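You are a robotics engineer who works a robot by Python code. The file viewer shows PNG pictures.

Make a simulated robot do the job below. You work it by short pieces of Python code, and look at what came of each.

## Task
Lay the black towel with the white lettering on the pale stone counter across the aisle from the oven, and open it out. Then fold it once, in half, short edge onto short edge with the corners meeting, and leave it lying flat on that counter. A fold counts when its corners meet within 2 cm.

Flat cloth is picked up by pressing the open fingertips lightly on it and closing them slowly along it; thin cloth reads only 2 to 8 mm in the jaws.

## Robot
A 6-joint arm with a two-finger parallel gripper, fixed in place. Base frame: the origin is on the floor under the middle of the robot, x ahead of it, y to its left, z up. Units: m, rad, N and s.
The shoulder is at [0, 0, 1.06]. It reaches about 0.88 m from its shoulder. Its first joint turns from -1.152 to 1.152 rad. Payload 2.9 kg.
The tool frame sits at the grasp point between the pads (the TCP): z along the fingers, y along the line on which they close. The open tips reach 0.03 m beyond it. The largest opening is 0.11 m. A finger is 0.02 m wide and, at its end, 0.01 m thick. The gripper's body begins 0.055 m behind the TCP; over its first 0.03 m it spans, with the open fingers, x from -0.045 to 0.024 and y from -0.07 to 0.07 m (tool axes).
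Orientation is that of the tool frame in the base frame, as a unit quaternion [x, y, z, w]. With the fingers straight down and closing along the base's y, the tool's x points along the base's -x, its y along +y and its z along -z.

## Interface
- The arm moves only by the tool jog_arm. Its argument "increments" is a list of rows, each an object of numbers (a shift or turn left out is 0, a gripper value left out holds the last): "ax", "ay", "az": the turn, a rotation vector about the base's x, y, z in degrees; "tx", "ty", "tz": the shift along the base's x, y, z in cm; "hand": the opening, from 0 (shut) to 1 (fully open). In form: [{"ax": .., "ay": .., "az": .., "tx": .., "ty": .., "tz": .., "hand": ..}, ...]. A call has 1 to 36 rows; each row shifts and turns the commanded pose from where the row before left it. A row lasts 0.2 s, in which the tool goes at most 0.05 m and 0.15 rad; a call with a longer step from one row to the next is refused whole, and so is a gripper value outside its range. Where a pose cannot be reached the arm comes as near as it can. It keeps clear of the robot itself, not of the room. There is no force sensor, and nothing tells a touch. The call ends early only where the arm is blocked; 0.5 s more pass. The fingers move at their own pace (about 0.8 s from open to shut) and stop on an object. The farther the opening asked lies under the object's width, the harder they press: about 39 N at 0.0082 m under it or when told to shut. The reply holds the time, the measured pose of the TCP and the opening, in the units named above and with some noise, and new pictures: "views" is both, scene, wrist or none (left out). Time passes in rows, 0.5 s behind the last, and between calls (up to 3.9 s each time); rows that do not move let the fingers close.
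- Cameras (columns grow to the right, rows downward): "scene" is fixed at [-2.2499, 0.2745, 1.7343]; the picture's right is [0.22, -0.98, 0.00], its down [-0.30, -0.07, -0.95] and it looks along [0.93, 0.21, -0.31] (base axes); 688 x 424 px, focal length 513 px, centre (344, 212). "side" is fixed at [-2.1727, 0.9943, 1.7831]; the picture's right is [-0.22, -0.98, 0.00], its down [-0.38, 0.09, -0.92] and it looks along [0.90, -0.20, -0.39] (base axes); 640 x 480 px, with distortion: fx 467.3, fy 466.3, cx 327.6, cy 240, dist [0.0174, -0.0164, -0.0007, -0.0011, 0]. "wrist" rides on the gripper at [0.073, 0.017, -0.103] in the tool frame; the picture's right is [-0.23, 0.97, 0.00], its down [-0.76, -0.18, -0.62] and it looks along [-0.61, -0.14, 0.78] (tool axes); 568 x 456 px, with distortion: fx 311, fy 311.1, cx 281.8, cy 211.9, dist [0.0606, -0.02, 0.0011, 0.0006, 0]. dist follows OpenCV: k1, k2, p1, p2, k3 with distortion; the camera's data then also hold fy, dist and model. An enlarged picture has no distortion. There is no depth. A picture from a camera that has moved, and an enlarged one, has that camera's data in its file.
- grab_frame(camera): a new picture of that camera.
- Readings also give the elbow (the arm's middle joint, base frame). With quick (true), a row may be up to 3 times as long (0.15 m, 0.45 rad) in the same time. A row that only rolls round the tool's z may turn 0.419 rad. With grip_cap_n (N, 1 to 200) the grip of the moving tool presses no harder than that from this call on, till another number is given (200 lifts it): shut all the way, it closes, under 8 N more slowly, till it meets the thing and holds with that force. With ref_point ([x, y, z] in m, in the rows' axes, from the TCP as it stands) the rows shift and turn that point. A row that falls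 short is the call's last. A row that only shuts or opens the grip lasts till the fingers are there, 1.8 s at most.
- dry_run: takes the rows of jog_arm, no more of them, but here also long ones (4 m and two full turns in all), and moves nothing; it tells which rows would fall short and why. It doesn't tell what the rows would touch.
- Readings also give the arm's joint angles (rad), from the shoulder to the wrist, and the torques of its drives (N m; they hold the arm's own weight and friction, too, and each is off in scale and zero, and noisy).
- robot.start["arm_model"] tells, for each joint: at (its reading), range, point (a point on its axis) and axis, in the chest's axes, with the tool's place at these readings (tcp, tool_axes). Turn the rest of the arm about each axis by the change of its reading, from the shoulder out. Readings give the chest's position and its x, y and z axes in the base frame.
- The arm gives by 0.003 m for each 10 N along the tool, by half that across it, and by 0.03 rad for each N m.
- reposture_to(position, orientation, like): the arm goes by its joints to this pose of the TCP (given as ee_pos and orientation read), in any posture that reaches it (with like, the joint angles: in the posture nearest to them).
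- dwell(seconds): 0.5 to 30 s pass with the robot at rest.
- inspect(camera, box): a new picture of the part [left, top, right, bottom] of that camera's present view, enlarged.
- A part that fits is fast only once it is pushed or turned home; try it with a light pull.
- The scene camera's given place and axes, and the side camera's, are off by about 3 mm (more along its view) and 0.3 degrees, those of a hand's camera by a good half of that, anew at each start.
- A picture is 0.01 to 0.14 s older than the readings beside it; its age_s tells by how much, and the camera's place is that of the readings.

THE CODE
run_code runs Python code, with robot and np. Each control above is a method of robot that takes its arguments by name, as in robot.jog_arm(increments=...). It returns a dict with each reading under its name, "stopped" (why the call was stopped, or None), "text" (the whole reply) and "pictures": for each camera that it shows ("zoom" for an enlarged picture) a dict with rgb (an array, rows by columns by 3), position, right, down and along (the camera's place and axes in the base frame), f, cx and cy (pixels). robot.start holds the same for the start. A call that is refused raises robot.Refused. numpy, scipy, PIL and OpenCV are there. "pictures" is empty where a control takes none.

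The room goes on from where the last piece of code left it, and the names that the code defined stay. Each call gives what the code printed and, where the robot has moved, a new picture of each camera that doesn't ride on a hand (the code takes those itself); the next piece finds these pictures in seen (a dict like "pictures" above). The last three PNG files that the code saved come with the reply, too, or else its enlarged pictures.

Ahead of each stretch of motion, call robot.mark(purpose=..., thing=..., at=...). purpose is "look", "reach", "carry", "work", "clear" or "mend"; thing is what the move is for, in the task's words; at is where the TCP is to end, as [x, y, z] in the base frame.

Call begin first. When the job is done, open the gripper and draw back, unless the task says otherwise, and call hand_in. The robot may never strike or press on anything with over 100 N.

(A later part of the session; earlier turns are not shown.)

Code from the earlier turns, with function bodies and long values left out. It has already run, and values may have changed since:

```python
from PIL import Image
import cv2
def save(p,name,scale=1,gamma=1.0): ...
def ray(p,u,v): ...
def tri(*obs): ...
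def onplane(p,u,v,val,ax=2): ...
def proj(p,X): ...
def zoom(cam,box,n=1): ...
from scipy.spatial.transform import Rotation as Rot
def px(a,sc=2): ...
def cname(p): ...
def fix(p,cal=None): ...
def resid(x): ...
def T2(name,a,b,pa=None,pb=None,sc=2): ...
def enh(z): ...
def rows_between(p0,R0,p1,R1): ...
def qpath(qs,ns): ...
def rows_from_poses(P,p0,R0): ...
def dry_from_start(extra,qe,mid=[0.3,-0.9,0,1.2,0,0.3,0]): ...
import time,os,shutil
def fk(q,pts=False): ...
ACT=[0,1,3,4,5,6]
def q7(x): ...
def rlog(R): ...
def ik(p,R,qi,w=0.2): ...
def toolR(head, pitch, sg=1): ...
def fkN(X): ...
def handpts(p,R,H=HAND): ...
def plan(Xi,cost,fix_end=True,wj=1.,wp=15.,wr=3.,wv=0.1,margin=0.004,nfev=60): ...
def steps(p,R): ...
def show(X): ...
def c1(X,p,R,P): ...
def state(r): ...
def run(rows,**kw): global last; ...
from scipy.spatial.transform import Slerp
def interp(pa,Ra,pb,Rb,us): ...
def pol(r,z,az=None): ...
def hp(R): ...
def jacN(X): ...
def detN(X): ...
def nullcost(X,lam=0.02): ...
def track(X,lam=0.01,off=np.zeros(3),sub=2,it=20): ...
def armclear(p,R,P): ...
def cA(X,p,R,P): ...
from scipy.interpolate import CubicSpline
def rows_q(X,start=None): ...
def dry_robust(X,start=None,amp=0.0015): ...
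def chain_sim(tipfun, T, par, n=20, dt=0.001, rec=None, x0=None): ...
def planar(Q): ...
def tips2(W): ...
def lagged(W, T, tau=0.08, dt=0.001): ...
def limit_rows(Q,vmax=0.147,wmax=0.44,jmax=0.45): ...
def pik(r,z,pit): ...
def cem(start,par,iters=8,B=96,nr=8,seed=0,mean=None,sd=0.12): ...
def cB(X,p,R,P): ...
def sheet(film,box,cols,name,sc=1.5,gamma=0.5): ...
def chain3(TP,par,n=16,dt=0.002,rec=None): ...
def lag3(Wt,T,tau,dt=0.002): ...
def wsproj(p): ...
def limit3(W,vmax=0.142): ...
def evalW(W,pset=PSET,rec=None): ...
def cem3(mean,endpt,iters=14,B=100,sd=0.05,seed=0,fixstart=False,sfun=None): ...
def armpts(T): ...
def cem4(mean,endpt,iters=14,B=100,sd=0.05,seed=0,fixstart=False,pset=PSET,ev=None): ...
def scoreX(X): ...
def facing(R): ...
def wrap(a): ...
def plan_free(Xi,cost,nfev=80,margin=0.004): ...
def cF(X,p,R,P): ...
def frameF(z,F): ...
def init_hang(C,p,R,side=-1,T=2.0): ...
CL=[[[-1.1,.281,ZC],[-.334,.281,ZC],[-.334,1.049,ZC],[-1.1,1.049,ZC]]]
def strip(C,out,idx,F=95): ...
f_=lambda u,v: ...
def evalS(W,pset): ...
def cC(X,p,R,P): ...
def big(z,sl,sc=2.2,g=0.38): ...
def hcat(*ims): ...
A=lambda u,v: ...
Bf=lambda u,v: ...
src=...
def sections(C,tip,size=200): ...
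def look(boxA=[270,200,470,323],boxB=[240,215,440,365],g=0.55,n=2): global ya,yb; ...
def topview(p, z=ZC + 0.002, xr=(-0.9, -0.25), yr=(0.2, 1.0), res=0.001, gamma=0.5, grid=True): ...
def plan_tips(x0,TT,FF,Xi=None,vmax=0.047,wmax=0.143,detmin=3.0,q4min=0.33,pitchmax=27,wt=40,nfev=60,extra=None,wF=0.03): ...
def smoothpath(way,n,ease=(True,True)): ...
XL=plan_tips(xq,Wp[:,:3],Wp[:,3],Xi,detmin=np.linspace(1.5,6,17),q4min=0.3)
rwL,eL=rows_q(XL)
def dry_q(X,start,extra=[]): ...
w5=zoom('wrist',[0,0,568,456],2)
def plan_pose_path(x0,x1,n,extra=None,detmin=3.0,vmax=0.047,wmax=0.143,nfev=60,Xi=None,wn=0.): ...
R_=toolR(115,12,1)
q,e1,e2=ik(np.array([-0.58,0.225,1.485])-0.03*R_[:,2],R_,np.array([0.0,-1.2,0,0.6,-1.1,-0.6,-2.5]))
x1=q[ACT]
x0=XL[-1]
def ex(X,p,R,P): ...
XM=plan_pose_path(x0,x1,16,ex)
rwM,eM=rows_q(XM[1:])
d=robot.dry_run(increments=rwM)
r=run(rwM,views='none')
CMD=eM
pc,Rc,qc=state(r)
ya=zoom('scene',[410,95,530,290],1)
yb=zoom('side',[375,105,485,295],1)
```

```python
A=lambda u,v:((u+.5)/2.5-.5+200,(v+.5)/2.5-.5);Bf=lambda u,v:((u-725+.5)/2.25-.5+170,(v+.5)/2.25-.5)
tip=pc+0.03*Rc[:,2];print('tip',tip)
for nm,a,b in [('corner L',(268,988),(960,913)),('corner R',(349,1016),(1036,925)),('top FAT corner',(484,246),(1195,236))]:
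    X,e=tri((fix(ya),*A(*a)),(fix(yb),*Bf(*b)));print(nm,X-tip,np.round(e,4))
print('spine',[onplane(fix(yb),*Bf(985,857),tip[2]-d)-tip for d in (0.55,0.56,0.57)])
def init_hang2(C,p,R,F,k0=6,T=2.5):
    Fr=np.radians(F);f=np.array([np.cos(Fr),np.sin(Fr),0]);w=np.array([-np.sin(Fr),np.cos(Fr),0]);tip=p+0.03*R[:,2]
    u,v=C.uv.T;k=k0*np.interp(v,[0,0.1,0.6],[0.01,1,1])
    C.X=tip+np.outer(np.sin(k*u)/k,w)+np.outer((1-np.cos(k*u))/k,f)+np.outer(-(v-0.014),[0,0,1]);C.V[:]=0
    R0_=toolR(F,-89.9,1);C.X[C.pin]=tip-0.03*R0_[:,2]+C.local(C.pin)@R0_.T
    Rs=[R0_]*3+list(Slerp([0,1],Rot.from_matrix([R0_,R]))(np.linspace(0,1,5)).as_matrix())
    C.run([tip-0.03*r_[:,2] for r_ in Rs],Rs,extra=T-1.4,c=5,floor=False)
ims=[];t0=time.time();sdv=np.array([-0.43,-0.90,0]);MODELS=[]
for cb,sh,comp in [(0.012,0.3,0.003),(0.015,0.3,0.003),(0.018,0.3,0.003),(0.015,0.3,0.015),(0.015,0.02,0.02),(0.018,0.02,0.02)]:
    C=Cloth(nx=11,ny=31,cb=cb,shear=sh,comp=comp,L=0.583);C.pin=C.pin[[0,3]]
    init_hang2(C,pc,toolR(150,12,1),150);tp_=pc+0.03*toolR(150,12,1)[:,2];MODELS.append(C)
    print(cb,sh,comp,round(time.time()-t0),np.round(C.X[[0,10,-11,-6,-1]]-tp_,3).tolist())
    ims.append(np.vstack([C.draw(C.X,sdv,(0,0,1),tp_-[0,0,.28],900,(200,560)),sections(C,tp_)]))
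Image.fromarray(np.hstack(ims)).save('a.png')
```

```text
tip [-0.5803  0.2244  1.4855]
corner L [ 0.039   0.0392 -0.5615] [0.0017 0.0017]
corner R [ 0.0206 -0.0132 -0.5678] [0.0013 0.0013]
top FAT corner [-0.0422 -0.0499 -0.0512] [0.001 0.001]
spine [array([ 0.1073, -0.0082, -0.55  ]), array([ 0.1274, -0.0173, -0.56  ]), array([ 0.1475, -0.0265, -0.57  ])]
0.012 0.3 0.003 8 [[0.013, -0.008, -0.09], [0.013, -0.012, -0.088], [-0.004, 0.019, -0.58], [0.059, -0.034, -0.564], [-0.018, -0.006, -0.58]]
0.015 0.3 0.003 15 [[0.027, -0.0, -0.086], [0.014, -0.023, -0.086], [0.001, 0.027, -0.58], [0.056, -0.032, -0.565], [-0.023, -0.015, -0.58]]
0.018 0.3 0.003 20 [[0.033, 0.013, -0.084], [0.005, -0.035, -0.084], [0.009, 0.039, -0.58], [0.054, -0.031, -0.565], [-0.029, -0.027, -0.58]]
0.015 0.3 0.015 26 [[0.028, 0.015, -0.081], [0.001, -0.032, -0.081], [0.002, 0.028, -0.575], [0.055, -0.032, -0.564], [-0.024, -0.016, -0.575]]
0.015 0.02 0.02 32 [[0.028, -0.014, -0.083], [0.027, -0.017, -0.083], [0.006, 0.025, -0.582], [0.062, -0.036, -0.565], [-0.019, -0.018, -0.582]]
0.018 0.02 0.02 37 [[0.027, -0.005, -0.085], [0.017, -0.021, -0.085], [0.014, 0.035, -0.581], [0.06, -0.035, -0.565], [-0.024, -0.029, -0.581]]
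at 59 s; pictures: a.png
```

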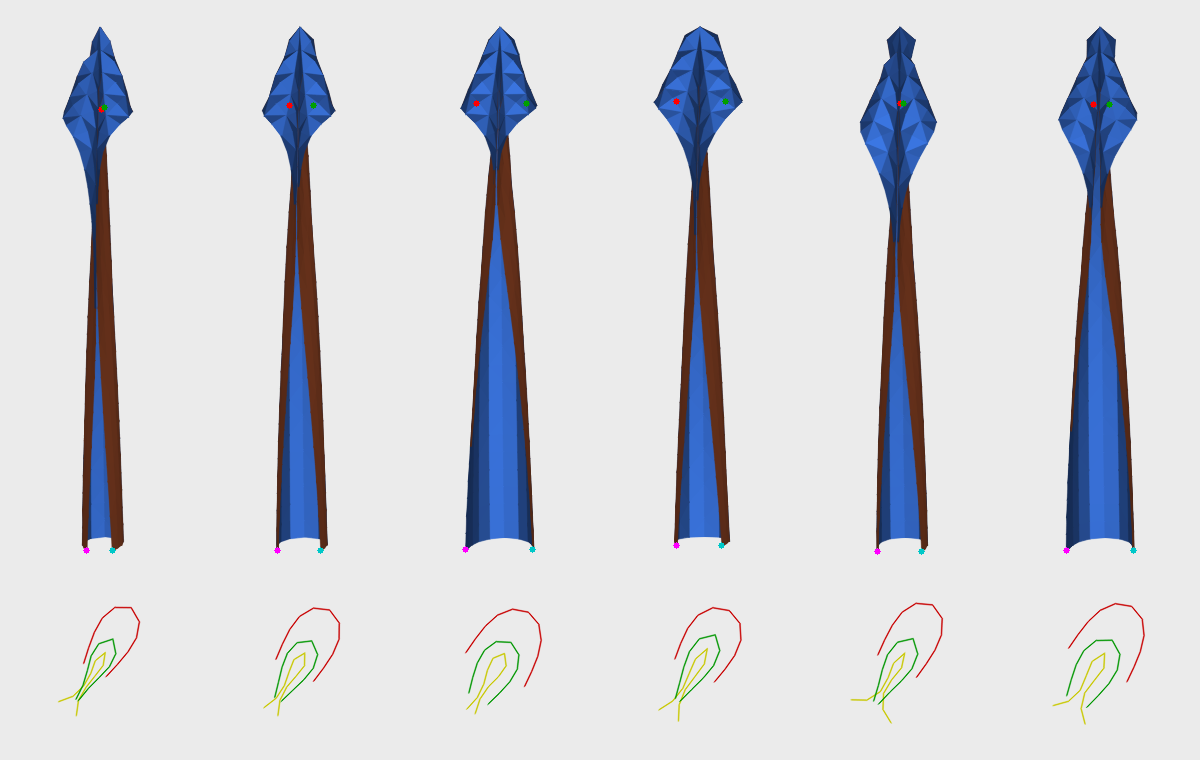

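```python
old=src[src.index("            jn=np.maximum((ZC+0.001"):src.index("            if held: V[S.pin]")]
new='''            if len(ci):
                Vc=V[ci];vn=np.einsum('ij,ij->i',Vc,cn);g=np.einsum('ij,ij->i',X[ci],cn)-cd;jn=np.maximum(np.minimum(-g/dt,0.2)-vn,0)
                vt=Vc-vn[:,None]*cn;sp_=np.sqrt(np.einsum('ij,ij->i',vt,vt))+1e-12
                V[ci]=(vn+jn)[:,None]*cn+vt*np.maximum(1-S.mu*jn/sp_,0)[:,None]
'''
src=src.replace(old,new)
old=src[src.index("                on=(X[:,0]<-0.334)"):src.index("            d=S.D@(X+0.6")]
new='''                rr=0.014;Q=np.minimum(np.maximum(X,[-3,0.281+rr,0]),[-0.334-rr,1.049-rr,ZC+0.001-rr]);dd=X-Q;ll=np.linalg.norm(dd,axis=1)+1e-12
                ci=np.where((ll<rr+0.006)&floor)[0];cn=dd[ci]/ll[ci,None];cd=(Q[ci]*cn).sum(1)+rr
'''
src=src.replace(old,new);open('myclothmodel.py','w').write(src);exec(src)
import copy,pickle
def newcloth(**kw):
    a=dict(nx=11,ny=31,cb=0.016,shear=0.3,comp=0.01,L=0.583,c=1.2,k=0.2,mu=0.6,mucc=0.5);a.update(kw);C=Cloth(**a);C.pin=C.pin[[0,3]];return C
C0=newcloth();Rb=toolR(0,12,1);init_hang2(C0,np.array([0,0,1.5])-0.03*Rb[:,2],Rb,0,T=3.0);HANG=C0.X-np.array([0,0,1.5])
def placed(tip,hd,**kw):
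    C=newcloth(**kw);Rz=Rot.from_euler('z',hd,degrees=True).as_matrix();C.X=HANG@Rz.T+np.array(tip)+np.random.default_rng(0).normal(size=HANG.shape)*1e-4;return C
def runtips(C,way,hd,speed=0.04,**kw):
    # way rows: x,y,z,pitch
    way=np.array(way,float);n=max(3,int(np.linalg.norm(np.diff(way[:,:3],axis=0),axis=1).sum()/speed)+1);W=np.vstack([way[:1],smoothpath(way,n)])
    Rs=[toolR(hd if W.shape[1]<5 else w[4],w[3],1) for w in W];return C.run([w[:3]-0.03*r_[:,2] for w,r_ in zip(W,Rs)],Rs,**kw)
def top(C,X,cen,size=(380,240),sc=520): return C.draw(X,(0,1,0),(-1,0,0),np.array([*cen,1.]),sc,size,CL)
import multiprocessing as mp
def job(a):
    nm,hd,kw=a
    if nm=='top': way=[[-0.7,0.40,1.505,12],[-0.7,0.47,1.44,5],[-0.7,0.70,1.34,-10],[-0.7,0.86,1.2,-35],[-0.7,1.0,1.02,-70]]
    else: way=[[-0.7,0.22,1.40,12],[-0.7,0.35,1.39,5],[-0.7,0.62,1.34,-10],[-0.7,0.78,1.2,-35],[-0.7,0.92,1.02,-70]]
    C=placed(way[0][:3],hd,**kw);out=runtips(C,way,hd,extra=0.5)
    im=np.hstack([top(C,out[i],(-0.7,0.62)) for i in (len(out)//3,len(out)//2,-1)]);cv2.putText(im,'%s open->%d %s cover %.2f'%(nm,hd,kw,C.cover()),(5,15),0,0.5,(0,0,0),1);return im
def pmap(f,args):
    return [f(a) for a in args]
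t0=time.time();ims=pmap(job,[('top',270,{}),('top',90,{}),('edge',270,{}),('edge',90,{})]);print(time.time()-t0)
Image.fromarray(np.vstack(ims)).save('a.png')
```

```text
67.96426677703857
at 59 s; pictures: a.png
```

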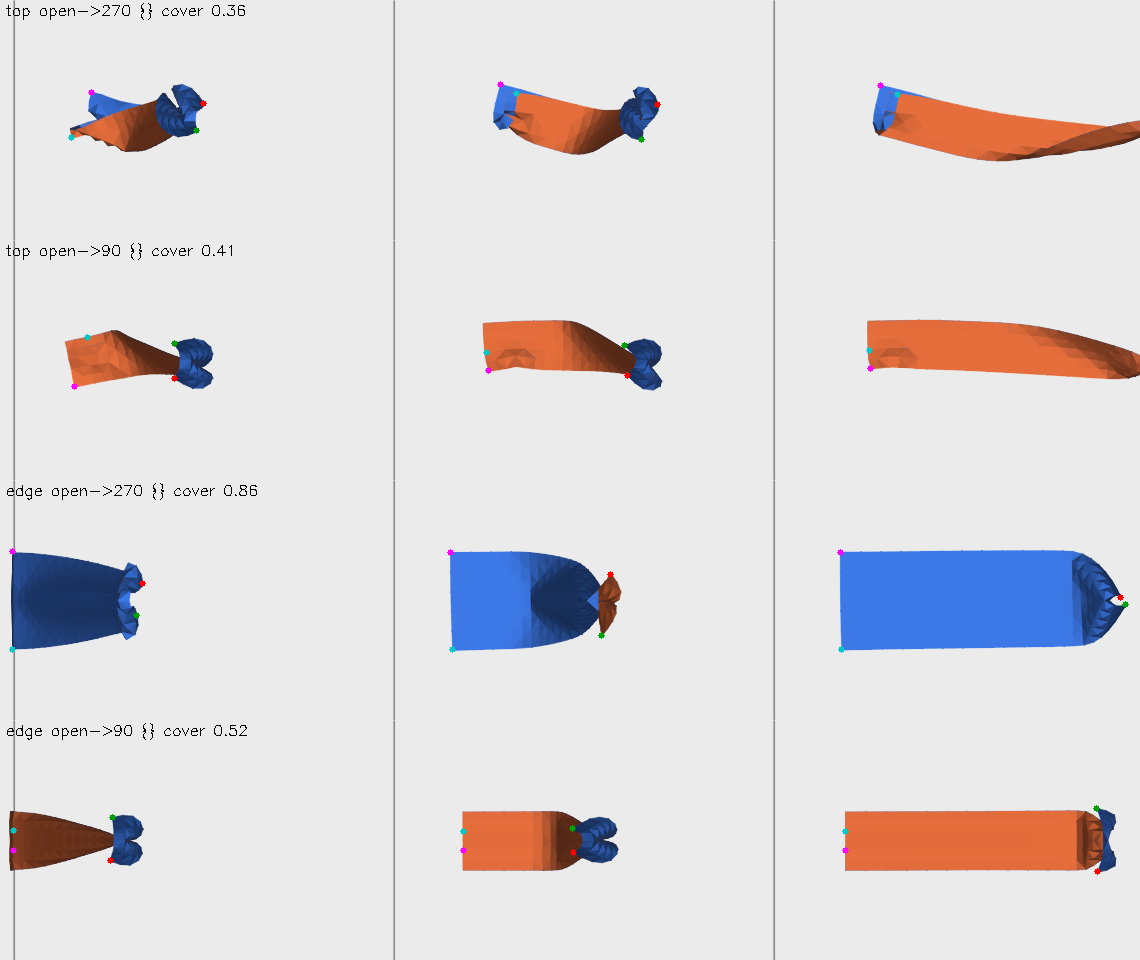

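```python
HANG_OUT=HANG.copy()
C0=newcloth();init_hang2(C0,np.array([0,0,1.5])-0.03*Rb[:,2],Rb,0,k0=-6,T=3.0);HANG_IN=C0.X-np.array([0,0,1.5]);print(np.round(HANG_IN[[0,10,-11,-6,-1]],3))
def job(a):
    global HANG
    nm,hd,z0,kw=a;HANG=HANG_OUT if nm=='out' else HANG_IN
    way=[[-0.7,0.22,z0,12],[-0.7,0.35,z0,8],[-0.7,0.60,1.36,0]]
    C=placed(way[0][:3],hd,**kw);out=runtips(C,way,hd,extra=0.4)
    im=top(C,out[-1],(-0.7,0.45),size=(280,220),sc=600);cv2.putText(im,'%s %d %.2f %s'%(nm,hd,z0,kw),(5,15),0,0.45,(0,0,0),1);return im
t0=time.time();ims=pmap(job,[('out',255,1.40,{}),('out',240,1.40,{}),('out',225,1.40,{}),('out',270,1.40,dict(mu=1.0)),('out',255,1.40,dict(mu=0.3)),('out',255,1.45,{}),('out',255,1.33,{}),('in',90,1.40,{}),('in',105,1.40,{}),('in',120,1.40,{})]);print(time.time()-t0)
Image.fromarray(np.vstack([np.hstack(ims[:5]),np.hstack(ims[5:])])).save('a.png')
```

```text
[[ 0.007 -0.045 -0.081]
 [ 0.007  0.045 -0.081]
 [-0.003 -0.03  -0.576]
 [ 0.073  0.    -0.565]
 [-0.003  0.03  -0.576]]
62.792752742767334
at 59 s; pictures: a.png
```

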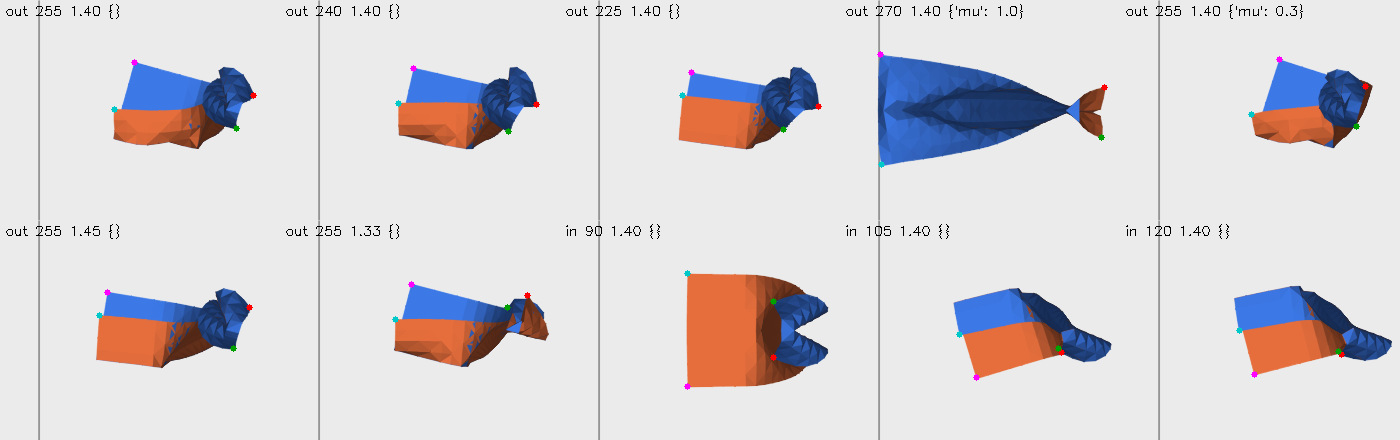

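```python
def hang_generic(C,i0,i1,tip,hd,pitch=12,T=2.5):
    # pin node i0 in the jaws, i1 just outside along the fingers
    C.pin=np.array([i0,i1]);dv=C.uv[i1]-C.uv[i0];l=np.linalg.norm(dv);e=dv/l;n=np.array([e[1],-e[0]])
    C.local=lambda ids:np.stack([(C.uv[ids]-C.uv[i0])@n,0*C.uv[ids,0],0.03-C.depth+(C.uv[ids]-C.uv[i0])@e],1)
    R0_=toolR(hd,-89.9,1);C.X=tip-0.03*R0_[:,2]+C.local(np.arange(C.N))@R0_.T;C.V[:]=0
    Rs=[toolR(hd,a,1) for a in np.linspace(-89.9,pitch,6)]
    C.run([tip-0.03*r_[:,2] for r_ in Rs],Rs,extra=T-1.0,c=4,floor=False)
ims=[];t0=time.time()
for nm,a,b in [('corner',(0,0),(1,1)),('near corner',(0,1),(1,1)),('quarter',(0,3),(1,3))]:
    C=newcloth();tp_=np.array([-0.7,0.40,1.53]);hang_generic(C,C.I[a],C.I[b],tp_,270);X0=C.X.copy()
    row=[cv2.resize(np.hstack([C.draw(C.X,(1,0,0),(0,0,1),tp_-[0,0,.3],380,(100,240)),C.draw(C.X,(0,1,0),(0,0,1),tp_-[0,0,.3],380,(100,240))]),None,fx=1,fy=1),cv2.resize(sections(C,tp_),(240,240))]
    for sgn in (1,-1):
        C.X=X0.copy();C.V[:]=0;y0=0.40 if sgn>0 else 0.95;C.X[:,1]+=y0-0.40
        way=[[-0.7,y0,1.53,12],[-0.7,y0+sgn*.07,1.45,5],[-0.7,y0+sgn*.3,1.34,-10],[-0.7,y0+sgn*.46,1.2,-35],[-0.7,y0+sgn*.62,0.96,-80]]
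        out=runtips(C,way,270,extra=0.4);im=top(C,out[-1],(-0.7,0.68),size=(440,240));cv2.putText(im,'%s %d cover %.2f'%(nm,sgn,C.cover()),(5,15),0,0.5,(0,0,0),1);row.append(im)
    ims.append(np.hstack(row))
print(time.time()-t0);Image.fromarray(np.vstack(ims)).save('a.png')
```

```text
96.68937134742737
at 59 s; pictures: a.png
```

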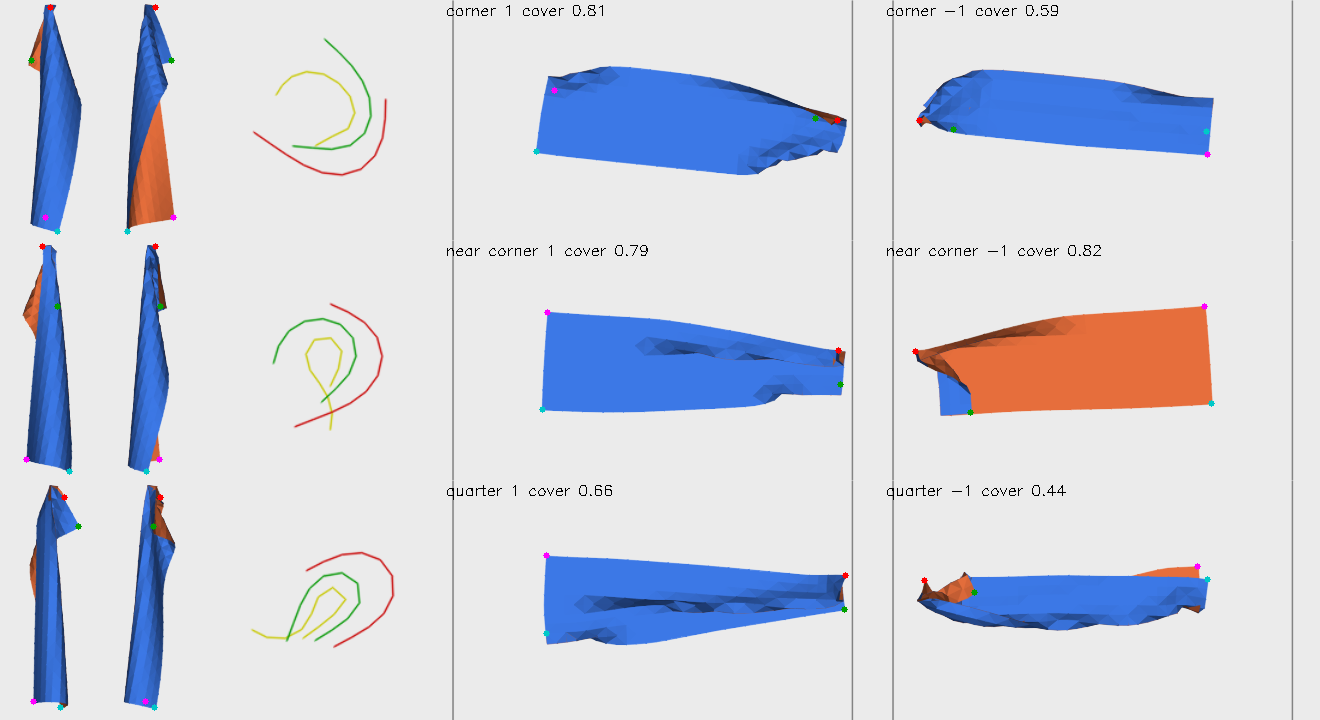

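```python
import inspect as _insp, time
a=robot.grab_frame(camera='scene'); b=robot.grab_frame(camera='side'); w=robot.grab_frame(camera='wrist')
from PIL import Image
Image.fromarray(a['pictures']['scene']['rgb']).resize((1376,848),Image.LANCZOS).save('s_scene.png')
Image.fromarray(b['pictures']['side']['rgb']).resize((1280,960),Image.LANCZOS).save('s_side.png')
Image.fromarray(w['pictures']['wrist']['rgb']).save('s_wrist.png')
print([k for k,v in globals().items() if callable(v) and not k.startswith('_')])
```

```text
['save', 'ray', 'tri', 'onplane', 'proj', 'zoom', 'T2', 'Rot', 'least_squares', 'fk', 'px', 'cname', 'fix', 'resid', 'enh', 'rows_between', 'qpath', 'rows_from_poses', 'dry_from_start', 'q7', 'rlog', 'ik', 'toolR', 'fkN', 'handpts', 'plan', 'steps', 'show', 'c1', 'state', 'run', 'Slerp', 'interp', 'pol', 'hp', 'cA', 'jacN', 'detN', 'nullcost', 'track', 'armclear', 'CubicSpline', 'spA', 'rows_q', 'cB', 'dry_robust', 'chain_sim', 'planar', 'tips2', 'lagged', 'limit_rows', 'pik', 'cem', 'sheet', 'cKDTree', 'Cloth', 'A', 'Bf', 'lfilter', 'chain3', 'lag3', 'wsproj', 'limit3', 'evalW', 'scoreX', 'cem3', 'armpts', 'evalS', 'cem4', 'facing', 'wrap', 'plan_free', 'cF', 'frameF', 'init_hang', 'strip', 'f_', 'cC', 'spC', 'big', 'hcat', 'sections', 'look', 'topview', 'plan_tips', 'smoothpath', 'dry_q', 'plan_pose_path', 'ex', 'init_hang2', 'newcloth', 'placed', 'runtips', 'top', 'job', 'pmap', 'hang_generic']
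at 59 s; pictures: s_scene.png, s_side.png, s_wrist.png
```

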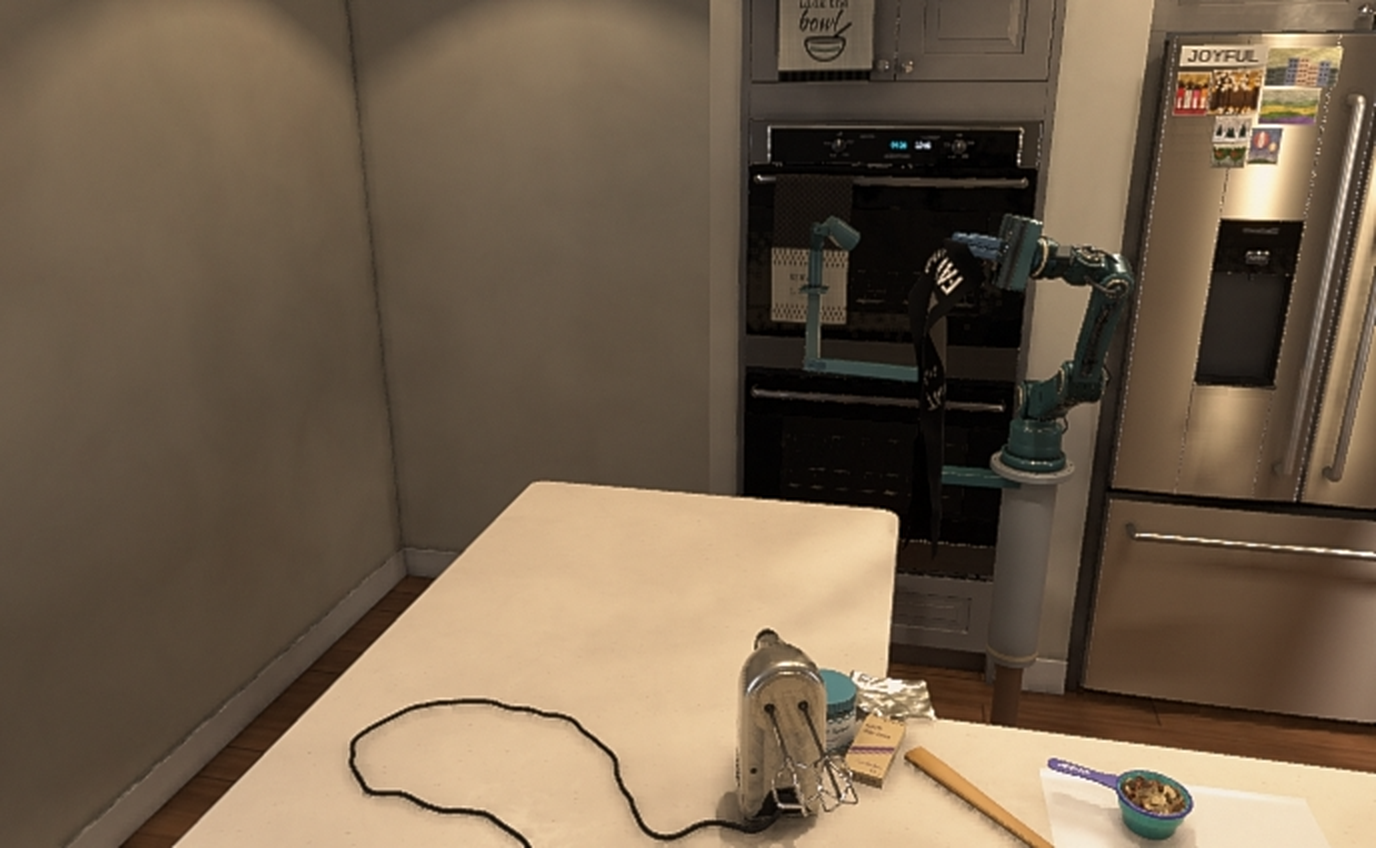

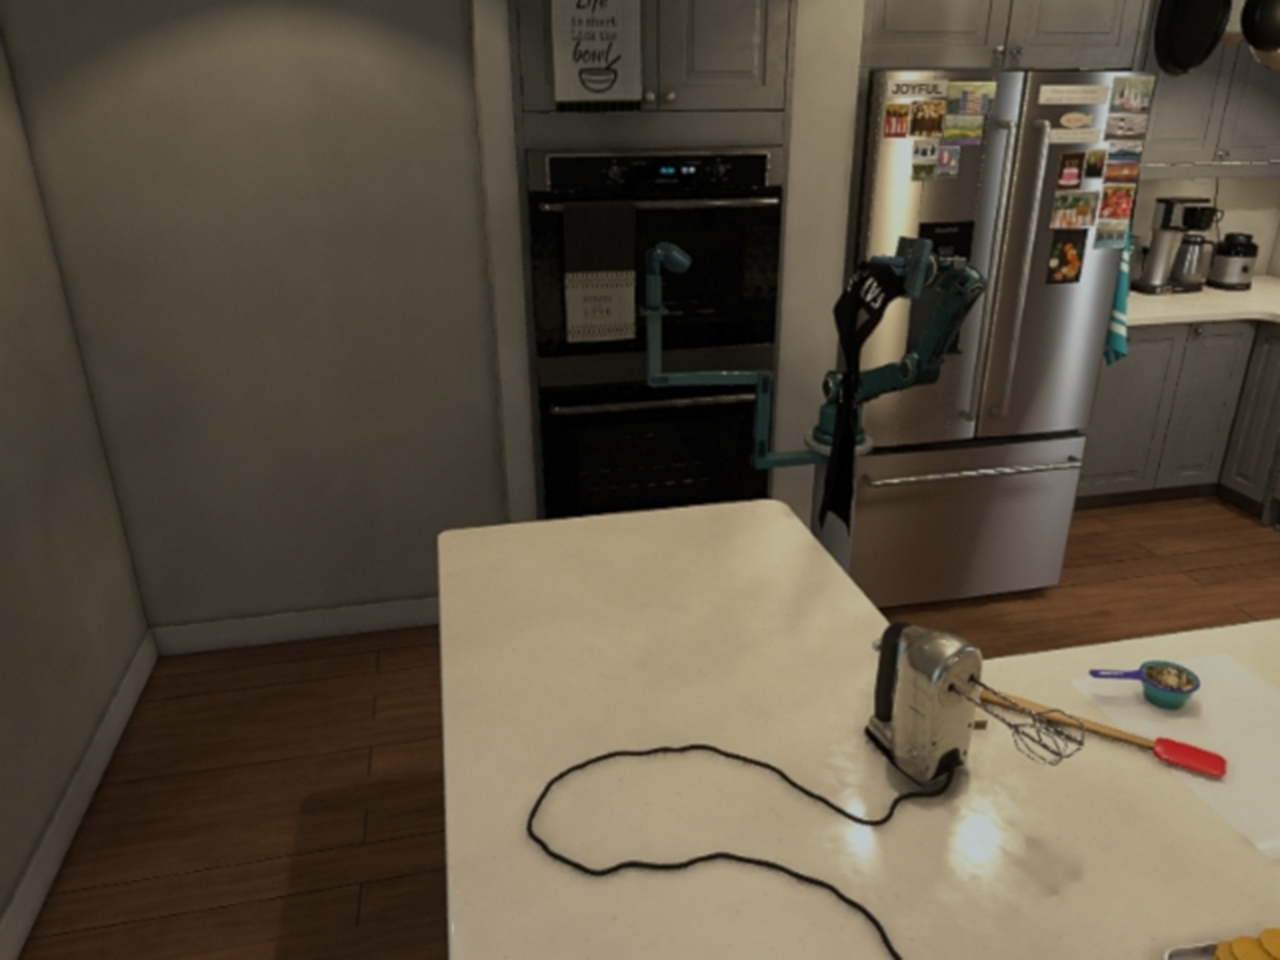

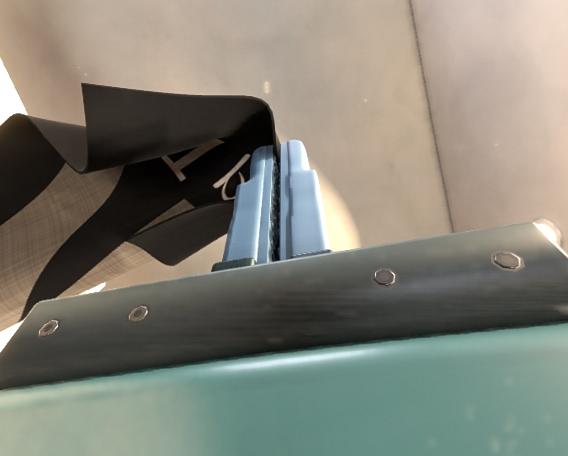

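```python
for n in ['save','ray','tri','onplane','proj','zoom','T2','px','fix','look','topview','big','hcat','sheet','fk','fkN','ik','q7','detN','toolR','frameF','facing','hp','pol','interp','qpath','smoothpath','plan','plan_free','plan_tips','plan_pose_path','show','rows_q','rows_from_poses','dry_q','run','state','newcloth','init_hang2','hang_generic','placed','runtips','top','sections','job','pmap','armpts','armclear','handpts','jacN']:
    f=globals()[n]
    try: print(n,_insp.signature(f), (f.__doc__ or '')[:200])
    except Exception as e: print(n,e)
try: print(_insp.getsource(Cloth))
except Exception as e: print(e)
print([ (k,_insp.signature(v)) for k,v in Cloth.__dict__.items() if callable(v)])
import os; print(os.cpu_count(), os.listdir('.')[:80])
import shutil; print(shutil.which('gcc'),shutil.which('cc'),shutil.which('g++'),shutil.which('clang'))
```

```text
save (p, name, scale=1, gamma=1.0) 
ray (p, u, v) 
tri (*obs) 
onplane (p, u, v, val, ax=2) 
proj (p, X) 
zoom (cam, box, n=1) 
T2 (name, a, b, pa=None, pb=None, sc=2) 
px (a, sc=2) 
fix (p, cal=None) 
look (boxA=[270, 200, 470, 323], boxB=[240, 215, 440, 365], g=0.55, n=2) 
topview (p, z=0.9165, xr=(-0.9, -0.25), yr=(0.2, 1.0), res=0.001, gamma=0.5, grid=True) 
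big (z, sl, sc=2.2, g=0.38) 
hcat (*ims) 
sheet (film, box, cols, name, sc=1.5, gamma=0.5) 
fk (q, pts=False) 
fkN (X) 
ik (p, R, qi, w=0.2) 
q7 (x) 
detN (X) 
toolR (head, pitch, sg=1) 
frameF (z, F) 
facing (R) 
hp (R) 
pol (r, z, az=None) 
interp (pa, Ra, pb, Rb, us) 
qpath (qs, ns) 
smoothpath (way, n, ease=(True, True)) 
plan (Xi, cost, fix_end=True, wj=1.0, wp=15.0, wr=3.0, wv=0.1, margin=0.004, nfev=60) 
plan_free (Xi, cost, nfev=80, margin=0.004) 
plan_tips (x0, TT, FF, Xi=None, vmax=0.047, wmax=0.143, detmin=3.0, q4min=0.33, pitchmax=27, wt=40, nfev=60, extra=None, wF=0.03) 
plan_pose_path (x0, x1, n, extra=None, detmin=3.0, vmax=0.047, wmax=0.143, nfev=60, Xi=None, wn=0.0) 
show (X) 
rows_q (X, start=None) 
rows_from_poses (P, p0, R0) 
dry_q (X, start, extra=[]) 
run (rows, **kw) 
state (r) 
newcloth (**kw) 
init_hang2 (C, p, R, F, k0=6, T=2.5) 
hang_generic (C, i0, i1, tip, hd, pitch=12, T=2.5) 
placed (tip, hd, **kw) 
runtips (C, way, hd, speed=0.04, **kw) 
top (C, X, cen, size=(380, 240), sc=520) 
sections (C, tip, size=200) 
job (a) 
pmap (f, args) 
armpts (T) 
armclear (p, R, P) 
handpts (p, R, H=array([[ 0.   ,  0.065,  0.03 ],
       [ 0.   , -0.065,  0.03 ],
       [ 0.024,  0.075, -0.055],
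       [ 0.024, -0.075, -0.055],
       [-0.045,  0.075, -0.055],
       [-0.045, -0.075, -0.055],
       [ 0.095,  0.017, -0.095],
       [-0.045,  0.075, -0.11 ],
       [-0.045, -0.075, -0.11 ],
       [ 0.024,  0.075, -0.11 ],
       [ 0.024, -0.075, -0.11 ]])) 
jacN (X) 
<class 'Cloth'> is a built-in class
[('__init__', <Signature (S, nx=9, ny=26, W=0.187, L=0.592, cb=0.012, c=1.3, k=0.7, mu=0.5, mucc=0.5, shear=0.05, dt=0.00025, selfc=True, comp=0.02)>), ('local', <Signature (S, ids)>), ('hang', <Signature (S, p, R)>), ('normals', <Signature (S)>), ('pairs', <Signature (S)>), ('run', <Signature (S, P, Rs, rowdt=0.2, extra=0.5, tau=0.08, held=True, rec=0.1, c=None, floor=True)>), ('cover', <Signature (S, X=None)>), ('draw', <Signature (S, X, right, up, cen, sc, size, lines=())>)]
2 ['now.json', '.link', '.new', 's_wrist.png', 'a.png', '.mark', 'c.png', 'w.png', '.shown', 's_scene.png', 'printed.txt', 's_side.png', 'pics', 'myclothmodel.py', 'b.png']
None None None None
at 59 s; pictures: none, as the robot has not moved
```

```python
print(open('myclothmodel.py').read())
import sys; print(sys.version)
for m in ['numba','torch','jax','mujoco','cffi','ctypes','llvmlite','numexpr']:
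    try: __import__(m); print(m,'ok')
    except Exception as e: print(m,'no')
print(robot.start['arm_model'])
```

```text
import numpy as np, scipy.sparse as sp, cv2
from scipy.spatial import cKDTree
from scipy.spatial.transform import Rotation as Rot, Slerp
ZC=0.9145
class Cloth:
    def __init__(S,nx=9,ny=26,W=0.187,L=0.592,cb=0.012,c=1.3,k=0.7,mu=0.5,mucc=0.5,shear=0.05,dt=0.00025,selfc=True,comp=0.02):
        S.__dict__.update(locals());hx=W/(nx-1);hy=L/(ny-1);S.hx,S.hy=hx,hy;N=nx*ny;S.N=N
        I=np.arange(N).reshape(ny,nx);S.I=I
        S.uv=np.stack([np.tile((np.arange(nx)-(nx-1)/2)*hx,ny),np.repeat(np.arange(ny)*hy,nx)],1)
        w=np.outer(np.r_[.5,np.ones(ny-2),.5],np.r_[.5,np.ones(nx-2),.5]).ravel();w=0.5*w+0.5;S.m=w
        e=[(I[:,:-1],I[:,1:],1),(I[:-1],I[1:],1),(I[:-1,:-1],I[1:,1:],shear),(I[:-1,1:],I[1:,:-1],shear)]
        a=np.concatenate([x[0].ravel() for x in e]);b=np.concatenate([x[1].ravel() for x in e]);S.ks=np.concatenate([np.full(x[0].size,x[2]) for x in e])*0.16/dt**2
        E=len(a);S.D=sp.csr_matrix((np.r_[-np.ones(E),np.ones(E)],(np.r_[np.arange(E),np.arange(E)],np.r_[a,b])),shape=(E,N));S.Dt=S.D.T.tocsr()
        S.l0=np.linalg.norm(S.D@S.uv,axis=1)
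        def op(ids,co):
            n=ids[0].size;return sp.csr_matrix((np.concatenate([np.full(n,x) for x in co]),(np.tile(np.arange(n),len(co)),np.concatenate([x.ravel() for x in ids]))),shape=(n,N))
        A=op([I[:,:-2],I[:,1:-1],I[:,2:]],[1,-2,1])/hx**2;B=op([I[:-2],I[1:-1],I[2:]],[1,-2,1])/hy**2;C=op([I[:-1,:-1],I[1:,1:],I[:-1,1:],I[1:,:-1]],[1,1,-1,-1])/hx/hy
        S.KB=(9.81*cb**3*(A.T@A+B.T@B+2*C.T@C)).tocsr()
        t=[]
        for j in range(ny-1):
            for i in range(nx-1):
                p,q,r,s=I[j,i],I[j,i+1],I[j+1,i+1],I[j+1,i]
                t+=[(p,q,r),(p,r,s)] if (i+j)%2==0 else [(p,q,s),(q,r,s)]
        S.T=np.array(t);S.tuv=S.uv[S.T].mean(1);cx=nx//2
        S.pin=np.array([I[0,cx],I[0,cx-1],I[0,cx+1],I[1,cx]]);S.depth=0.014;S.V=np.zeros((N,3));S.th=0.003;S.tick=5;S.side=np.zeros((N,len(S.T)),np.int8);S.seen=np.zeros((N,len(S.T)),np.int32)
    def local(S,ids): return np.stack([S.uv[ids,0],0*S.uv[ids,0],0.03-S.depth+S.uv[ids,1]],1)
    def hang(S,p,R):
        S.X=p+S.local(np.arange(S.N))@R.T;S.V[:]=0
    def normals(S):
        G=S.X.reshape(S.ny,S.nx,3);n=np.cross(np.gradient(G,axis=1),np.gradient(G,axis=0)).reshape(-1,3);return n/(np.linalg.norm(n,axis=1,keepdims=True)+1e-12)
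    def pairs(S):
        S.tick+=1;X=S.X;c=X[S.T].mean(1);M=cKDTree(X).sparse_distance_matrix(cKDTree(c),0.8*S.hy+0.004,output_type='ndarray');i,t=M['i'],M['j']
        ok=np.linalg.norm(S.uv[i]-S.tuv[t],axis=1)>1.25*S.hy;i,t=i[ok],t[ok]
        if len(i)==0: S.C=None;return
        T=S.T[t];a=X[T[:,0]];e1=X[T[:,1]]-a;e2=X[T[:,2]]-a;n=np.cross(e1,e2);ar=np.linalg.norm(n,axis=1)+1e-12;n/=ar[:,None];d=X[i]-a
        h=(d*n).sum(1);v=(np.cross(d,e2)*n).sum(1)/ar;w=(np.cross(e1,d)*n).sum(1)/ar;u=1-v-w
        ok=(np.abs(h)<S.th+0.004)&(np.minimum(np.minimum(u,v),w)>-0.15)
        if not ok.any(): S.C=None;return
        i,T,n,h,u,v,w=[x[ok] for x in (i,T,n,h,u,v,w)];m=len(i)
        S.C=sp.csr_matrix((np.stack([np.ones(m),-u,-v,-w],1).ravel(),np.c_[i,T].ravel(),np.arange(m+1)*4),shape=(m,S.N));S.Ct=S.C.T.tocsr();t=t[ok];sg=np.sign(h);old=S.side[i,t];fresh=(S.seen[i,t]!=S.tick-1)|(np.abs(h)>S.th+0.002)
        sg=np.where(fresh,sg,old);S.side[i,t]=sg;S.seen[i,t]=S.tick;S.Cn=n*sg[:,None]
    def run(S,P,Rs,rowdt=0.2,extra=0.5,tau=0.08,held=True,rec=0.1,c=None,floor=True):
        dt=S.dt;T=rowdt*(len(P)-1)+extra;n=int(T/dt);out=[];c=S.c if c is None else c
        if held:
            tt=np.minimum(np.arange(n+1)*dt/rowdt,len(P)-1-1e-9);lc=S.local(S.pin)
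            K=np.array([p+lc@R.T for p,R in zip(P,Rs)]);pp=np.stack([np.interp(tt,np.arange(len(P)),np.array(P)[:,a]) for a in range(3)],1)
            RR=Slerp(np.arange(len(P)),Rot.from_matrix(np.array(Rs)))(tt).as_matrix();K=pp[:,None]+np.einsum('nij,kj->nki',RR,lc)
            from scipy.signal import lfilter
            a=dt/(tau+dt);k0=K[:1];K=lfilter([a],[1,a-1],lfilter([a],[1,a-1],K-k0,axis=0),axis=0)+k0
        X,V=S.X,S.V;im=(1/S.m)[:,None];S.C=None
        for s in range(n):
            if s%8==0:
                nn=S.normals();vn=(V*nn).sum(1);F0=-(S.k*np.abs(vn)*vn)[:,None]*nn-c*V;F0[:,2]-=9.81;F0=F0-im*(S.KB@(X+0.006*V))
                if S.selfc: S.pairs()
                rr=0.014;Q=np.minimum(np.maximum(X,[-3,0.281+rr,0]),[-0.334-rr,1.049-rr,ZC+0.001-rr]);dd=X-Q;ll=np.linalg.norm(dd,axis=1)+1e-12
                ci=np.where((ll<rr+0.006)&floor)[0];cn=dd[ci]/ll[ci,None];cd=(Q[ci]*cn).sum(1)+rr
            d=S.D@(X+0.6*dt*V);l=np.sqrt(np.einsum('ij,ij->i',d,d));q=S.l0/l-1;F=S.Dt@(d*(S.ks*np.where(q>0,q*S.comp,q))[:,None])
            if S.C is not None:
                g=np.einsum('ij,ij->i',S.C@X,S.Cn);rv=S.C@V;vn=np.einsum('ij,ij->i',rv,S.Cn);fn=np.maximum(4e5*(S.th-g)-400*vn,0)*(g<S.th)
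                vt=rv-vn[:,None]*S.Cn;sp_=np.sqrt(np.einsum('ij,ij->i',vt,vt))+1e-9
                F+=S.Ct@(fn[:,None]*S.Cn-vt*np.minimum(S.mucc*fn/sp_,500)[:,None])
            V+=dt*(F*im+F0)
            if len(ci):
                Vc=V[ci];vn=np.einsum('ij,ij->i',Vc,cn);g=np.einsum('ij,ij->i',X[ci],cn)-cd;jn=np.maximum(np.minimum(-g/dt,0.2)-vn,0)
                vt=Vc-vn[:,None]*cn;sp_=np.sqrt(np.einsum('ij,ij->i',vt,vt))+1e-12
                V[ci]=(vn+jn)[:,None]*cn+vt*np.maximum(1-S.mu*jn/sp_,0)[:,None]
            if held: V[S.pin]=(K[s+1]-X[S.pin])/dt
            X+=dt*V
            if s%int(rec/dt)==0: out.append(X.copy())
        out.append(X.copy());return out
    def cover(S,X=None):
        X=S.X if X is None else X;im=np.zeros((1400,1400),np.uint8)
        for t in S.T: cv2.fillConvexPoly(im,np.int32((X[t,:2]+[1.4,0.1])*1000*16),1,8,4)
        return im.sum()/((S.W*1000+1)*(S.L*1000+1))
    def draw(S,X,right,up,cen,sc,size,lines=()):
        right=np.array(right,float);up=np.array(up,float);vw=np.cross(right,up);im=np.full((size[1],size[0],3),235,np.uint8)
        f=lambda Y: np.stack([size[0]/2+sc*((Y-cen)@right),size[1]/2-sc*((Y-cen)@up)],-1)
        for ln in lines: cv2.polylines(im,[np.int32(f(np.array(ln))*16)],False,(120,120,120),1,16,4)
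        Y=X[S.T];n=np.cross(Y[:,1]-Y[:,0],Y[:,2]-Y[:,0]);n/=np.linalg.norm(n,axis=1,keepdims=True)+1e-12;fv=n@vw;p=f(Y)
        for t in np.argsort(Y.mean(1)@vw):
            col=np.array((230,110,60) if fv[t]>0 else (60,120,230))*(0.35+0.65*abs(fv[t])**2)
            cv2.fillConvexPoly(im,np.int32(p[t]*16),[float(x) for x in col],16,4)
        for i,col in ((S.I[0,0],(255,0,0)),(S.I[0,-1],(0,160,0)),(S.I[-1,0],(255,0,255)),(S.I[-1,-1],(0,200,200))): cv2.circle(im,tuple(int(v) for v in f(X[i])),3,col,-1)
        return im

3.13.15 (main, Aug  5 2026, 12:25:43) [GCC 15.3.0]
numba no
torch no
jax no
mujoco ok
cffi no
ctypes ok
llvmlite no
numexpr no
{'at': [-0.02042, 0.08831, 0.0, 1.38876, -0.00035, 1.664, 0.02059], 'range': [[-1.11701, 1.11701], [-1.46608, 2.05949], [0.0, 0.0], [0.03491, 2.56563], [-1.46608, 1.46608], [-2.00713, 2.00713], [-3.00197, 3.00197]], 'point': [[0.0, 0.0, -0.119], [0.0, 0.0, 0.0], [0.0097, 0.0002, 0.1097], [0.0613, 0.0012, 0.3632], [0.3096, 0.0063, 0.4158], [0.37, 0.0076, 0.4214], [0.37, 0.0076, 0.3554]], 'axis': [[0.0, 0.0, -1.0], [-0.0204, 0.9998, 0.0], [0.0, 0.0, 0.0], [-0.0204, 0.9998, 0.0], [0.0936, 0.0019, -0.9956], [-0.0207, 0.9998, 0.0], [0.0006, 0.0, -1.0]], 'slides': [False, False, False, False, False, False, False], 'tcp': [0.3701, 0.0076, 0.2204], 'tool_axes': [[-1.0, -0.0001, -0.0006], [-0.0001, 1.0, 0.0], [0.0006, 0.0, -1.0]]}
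at 59 s; pictures: none, as the robot has not moved
```

```python
src=r'''
import numpy as np, scipy.sparse as sp
from scipy.spatial import cKDTree
from scipy.spatial.transform import Rotation as Rot, Slerp
from myclothmodel import Cloth
f4=np.float32
ZC=0.9145; O=np.array([-0.55,0.5,ZC])
def cr(a,b): return np.stack([a[1]*b[2]-a[2]*b[1],a[2]*b[0]-a[0]*b[2],a[0]*b[1]-a[1]*b[0]])
def dot(a,b): return a[0]*b[0]+a[1]*b[1]+a[2]*b[2]
def sim(jobs,nx=9,ny=26,W=0.187,L=0.585,dt=0.0005,rec=0.2,rowdt=0.2,c=1.3):
    """job: X0 (N,3), pin ids, K (T,k,3) pin targets per row, rel (row after which free), cb, mu, mucc, shear, inf(inite counter), extra"""
    B=len(jobs);M=Cloth(nx=nx,ny=ny,W=W,L=L,cb=1.0);N=M.N;hx,hy=M.hx,M.hy
    g=lambda k,d: np.array([j.get(k,d) for j in jobs],f4)
    cb,mu,mucc,sh,inf=g('cb',.016),g('mu',.5),g('mucc',.5),g('shear',.05),g('inf',0)
    X=np.ascontiguousarray(np.stack([j['X0']-O for j in jobs],-1).transpose(1,0,2),f4);V=np.zeros_like(X)
    Xf=X.reshape(3,-1);Vf=V.reshape(3,-1);im=(1/M.m).astype(f4)[:,None];KB=M.KB.astype(f4);k0=0.16/dt**2
    ii=np.arange(N)%nx;fam=[]
    for o,ok,l0,k in ((1,ii<nx-1,hx,k0+0*sh),(nx,ii>=0,hy,k0+0*sh),(nx+1,ii<nx-1,np.hypot(hx,hy),sh*2.56e6),(nx-1,ii>0,np.hypot(hx,hy),sh*2.56e6)):
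        fam.append((o,f4(l0),(ok[:N-o,None]*k[None]).astype(f4)))
    comp=f4(0.02*2.56e6/k0);compd=f4(0.02)
    T=max(rowdt*(len(j['K'])-1)+j.get('extra',0.6) for j in jobs);n=int(T/dt);nr=int(T/rowdt)+3
    pi=np.concatenate([np.array(j['pin'])*B+b for b,j in enumerate(jobs)]);rel=np.concatenate([np.full(len(j['pin']),j.get('rel',1e9)*rowdt) for j in jobs])
    K=np.concatenate([np.concatenate([j['K'],np.repeat(j['K'][-1:],nr-len(j['K']),0)]) for j in jobs],1)-O;K=K.transpose(0,2,1)
    k1=Xf[:,pi].astype(float);k2=k1.copy();al=dt/(0.06+dt)
    TT=M.T;near=np.linalg.norm(M.uv[:,None]-M.tuv[None],axis=2)<=1.25*hy;nT=len(TT)
    side=np.zeros(N*B*nT,np.int8);last=np.zeros(0,int);th=f4(0.003);rr=f4(0.012);off=np.zeros((3,1,B),f4);off[2,0]=np.arange(B)*3
    lo=np.zeros((3,1,B),f4)-9;hi=np.zeros((3,1,B),f4);lo[1,0]=0.281+rr-O[1]-9*inf;hi[0,0]=-0.334-rr-O[0]+9*inf;hi[1,0]=1.049-rr-O[1]+9*inf;hi[2]=0.0015-rr
    muN=np.tile(mu,N);imf=np.repeat(1/M.m,B).astype(f4);out=[];C=None;cb3=cb**3
    for s in range(n):
        if s%48==0:
            Y=(X+f4(0.012)*V+off);cen=(Y[:,TT[:,0]]+Y[:,TT[:,1]]+Y[:,TT[:,2]])/3
            R=cKDTree(Y.reshape(3,-1).T,balanced_tree=False,compact_nodes=False).sparse_distance_matrix(cKDTree(cen.reshape(3,-1).T,balanced_tree=False,compact_nodes=False),0.8*hy+0.003,output_type='ndarray')
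            I_,t_=R['i'],R['j']//B;ok=~near[I_//B,t_];I_,t_=I_[ok],t_[ok];b_=I_%B;T_=TT[t_]*B+b_[:,None];key=I_*nT+t_
        if s%8==0:
            if len(I_):
                a=Xf[:,T_[:,0]];e1=Xf[:,T_[:,1]]-a;e2=Xf[:,T_[:,2]]-a;nn=cr(e1,e2);ar=np.sqrt(dot(nn,nn))+f4(1e-12);nn/=ar;d=Xf[:,I_]-a
                h=dot(d,nn);v=dot(cr(d,e2),nn)/ar;w=dot(cr(e1,d),nn)/ar;u=1-v-w
                ok=np.where((np.abs(h)<th+0.004)&(np.minimum(np.minimum(u,v),w)>-0.15))[0]
            else: ok=[]
            if len(ok):
                m=len(ok);ky=key[ok];old=side[ky];hh=h[ok];sg=np.where((old==0)|(np.abs(hh)>th+0.002),np.sign(hh),old).astype(np.int8);side[last]=0;side[ky]=sg;last=ky
                C=sp.csr_matrix((np.stack([np.ones(m,f4),-u[ok],-v[ok],-w[ok]],1).ravel(),np.c_[I_[ok],T_[ok]].ravel(),np.arange(m+1)*4),shape=(m,N*B));Ct=C.T;Cn=nn[:,ok]*sg;mc=mucc[b_[ok]]
            else: C=None;side[last]=0;last=np.zeros(0,int)
        if s%4==0:
            Y=X+f4(0.006)*V;F0=np.stack([KB@Y[a] for a in range(3)])*(-cb3*im)-f4(c)*V;F0[2]-=f4(9.81);F0*=f4(dt)
            Q=np.minimum(np.maximum(X,lo),hi).reshape(3,-1);dd=Xf-Q;ll=np.sqrt(dot(dd,dd))+f4(1e-12);ci=np.where(ll<rr+0.003)[0];cn=dd[:,ci]/ll[ci];cd=dot(Q[:,ci],cn)+rr;mi=muN[ci]
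        Y=X+f4(0.6*dt)*V;F=np.zeros_like(X)
        for fi,(o,l0,k) in enumerate(fam):
            d=Y[:,o:]-Y[:,:-o];q=l0/np.sqrt(dot(d,d)+f4(1e-12))-1;q=np.minimum(q,q*(comp if fi<2 else compd));q*=k;d*=q;F[:,o:]+=d;F[:,:-o]-=d
        if C is not None:
            gx=np.stack([C@Xf[a] for a in range(3)]);rv=np.stack([C@Vf[a] for a in range(3)]);gg=dot(gx,Cn);vn=dot(rv,Cn);fn=np.maximum(f4(1e5)*(th-gg)-f4(150)*vn,0)*(gg<th)
            vt=rv-vn*Cn;ff=fn*Cn-vt*np.minimum(mc*fn/(np.sqrt(dot(vt,vt))+f4(1e-9)),f4(300));Ff=F.reshape(3,-1)
            for a in range(3): Ff[a]+=Ct@ff[a]
        F*=im*f4(dt);V+=F;V+=F0
        if len(ci):
            Vc=Vf.take(ci,1);vn=dot(Vc,cn);gg=dot(Xf.take(ci,1),cn)-cd;jn=np.maximum(np.minimum(gg*f4(-1/dt),f4(0.2))-vn,0);vt=Vc-vn*cn
            Vc=(vn+jn)*cn+vt*np.maximum(1-mi*jn/(np.sqrt(dot(vt,vt))+f4(1e-12)),0)
            for a in range(3): Vf[a][ci]=Vc[a]
        t=s*dt/rowdt;r=int(t);k1+=al*(K[r]+(t-r)*(K[r+1]-K[r])-k1);k2+=al*(k1-k2);hd=rel>s*dt
        Vf[:,pi[hd]]=((k2-Xf[:,pi])/dt)[:,hd]
        X+=f4(dt)*V
        if s%int(round(rec/dt))==0: out.append(X.transpose(2,1,0)+O)
    out.append(X.transpose(2,1,0)+O)
    return list(np.array(out,f4).transpose(1,0,2,3))
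def _w(a): return sim(a[0],**a[1])
def psim(jobs,**kw):
    import multiprocessing as mp
    if len(jobs)<2: return sim(jobs,**kw)
    nb=2*int(np.ceil(len(jobs)/40));ch=np.array_split(np.arange(len(jobs)),nb)
    with mp.get_context('fork').Pool(2) as p: r=p.map(_w,[([jobs[i] for i in c],kw) for c in ch],1)
    return [x for y in r for x in y]
'''
open('mybatchcloth.py','w').write(src)
import importlib, mybatchcloth; importlib.reload(mybatchcloth)
from mybatchcloth import sim, psim
import myclothmodel, cv2
M=myclothmodel.Cloth(L=0.585); ZC=0.9145
def flat(cen,th,face=1):
    u=np.array([np.cos(np.radians(th)),np.sin(np.radians(th))]); v=np.array([-u[1],u[0]])*face
    # row 0 (end B) lies at +u
    xy=np.array(cen)+(M.L/2-M.uv[:,1:2])*u+M.uv[:,0:1]*v
    return np.c_[xy,np.full(M.N,ZC+0.0015)]
def rowsline(way,speed=0.04,smooth=True):
    way=np.array(way,float); s=np.r_[0,np.cumsum(np.linalg.norm(np.diff(way,axis=0),axis=1))]
    if smooth and len(way)>2:
        from scipy.interpolate import PchipInterpolator
        ff=CubicSpline(s,way,bc_type='natural'); d=ff(np.linspace(0,s[-1],300))
    else: d=np.stack([np.interp(np.linspace(0,s[-1],300),s,way[:,a]) for a in range(3)],1)
    s2=np.r_[0,np.cumsum(np.linalg.norm(np.diff(d,axis=0),axis=1))]; n=max(2,int(np.ceil(s2[-1]/speed)))
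    return np.stack([np.interp(np.linspace(0,s2[-1],n+1),s2,d[:,a]) for a in range(3)],1)
CL=[[(-1.0,0.281,ZC),(-0.334,0.281,ZC),(-0.334,1.049,ZC)]]+[[(r*np.cos(a),r*np.sin(a),ZC) for a in np.radians(np.arange(112,170,3))] for r in (0.63,0.70)]
def tv(X,cen=(-0.56,0.52,0),size=(230,230),sc=300,lines=CL,txt=''):
    im=M.draw(X,(1,0,0),(0,1,0),np.array(cen),sc,size,lines); cv2.putText(im,txt,(2,12),0,0.38,(0,0,0),1,16); return im
def grid(ims,nc,name):
    ims=list(ims)+[np.full_like(ims[0],255)]*((-len(ims))%nc)
    Image.fromarray(np.vstack([np.hstack(ims[i:i+nc]) for i in range(0,len(ims),nc)])).save(name)
def folderr(X): return np.linalg.norm(X[M.I[0,0],:2]-X[M.I[-1,0],:2]),np.linalg.norm(X[M.I[0,-1],:2]-X[M.I[-1,-1],:2])
# fold tests on an endless counter: corner / centre, several heights and bows
jobs=[];lab=[]
X0=flat((-0.56,0.52),0)
for node,bows in ((M.I[0,0],(0,0.09,0.18)),(M.I[0,4],(0,))):
  for bow in bows:
    for h in (0.04,0.08,0.14,0.22):
        p0=X0[node];u=np.linspace(0,1,15)[:,None]
        way=p0+u*np.array([-0.585,0,0.012])+np.sin(np.pi*u)**0.7*np.array([0,0,h])+np.sin(np.pi*u)*np.array([0,bow,0])
        K=rowsline(np.nan_to_num(way),0.04); K=np.r_[K,K[-1:],K[-1:]]
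        jobs.append(dict(X0=X0,pin=[node],K=K[:,None],rel=len(K),extra=1.2,inf=1)); lab.append(f'n{node} bow{bow} h{h}')
t=time.time(); R=psim(jobs); print(time.time()-t, len(R[0]))
grid([tv(r[-1],lines=(),size=(260,170),sc=380,txt=l+' %.0f %.0f'%tuple(1000*np.array(folderr(r[-1])))) for r,l in zip(R,lab)],4,'a.png')
```

```text
17.646669387817383 29
at 59 s; pictures: a.png
```

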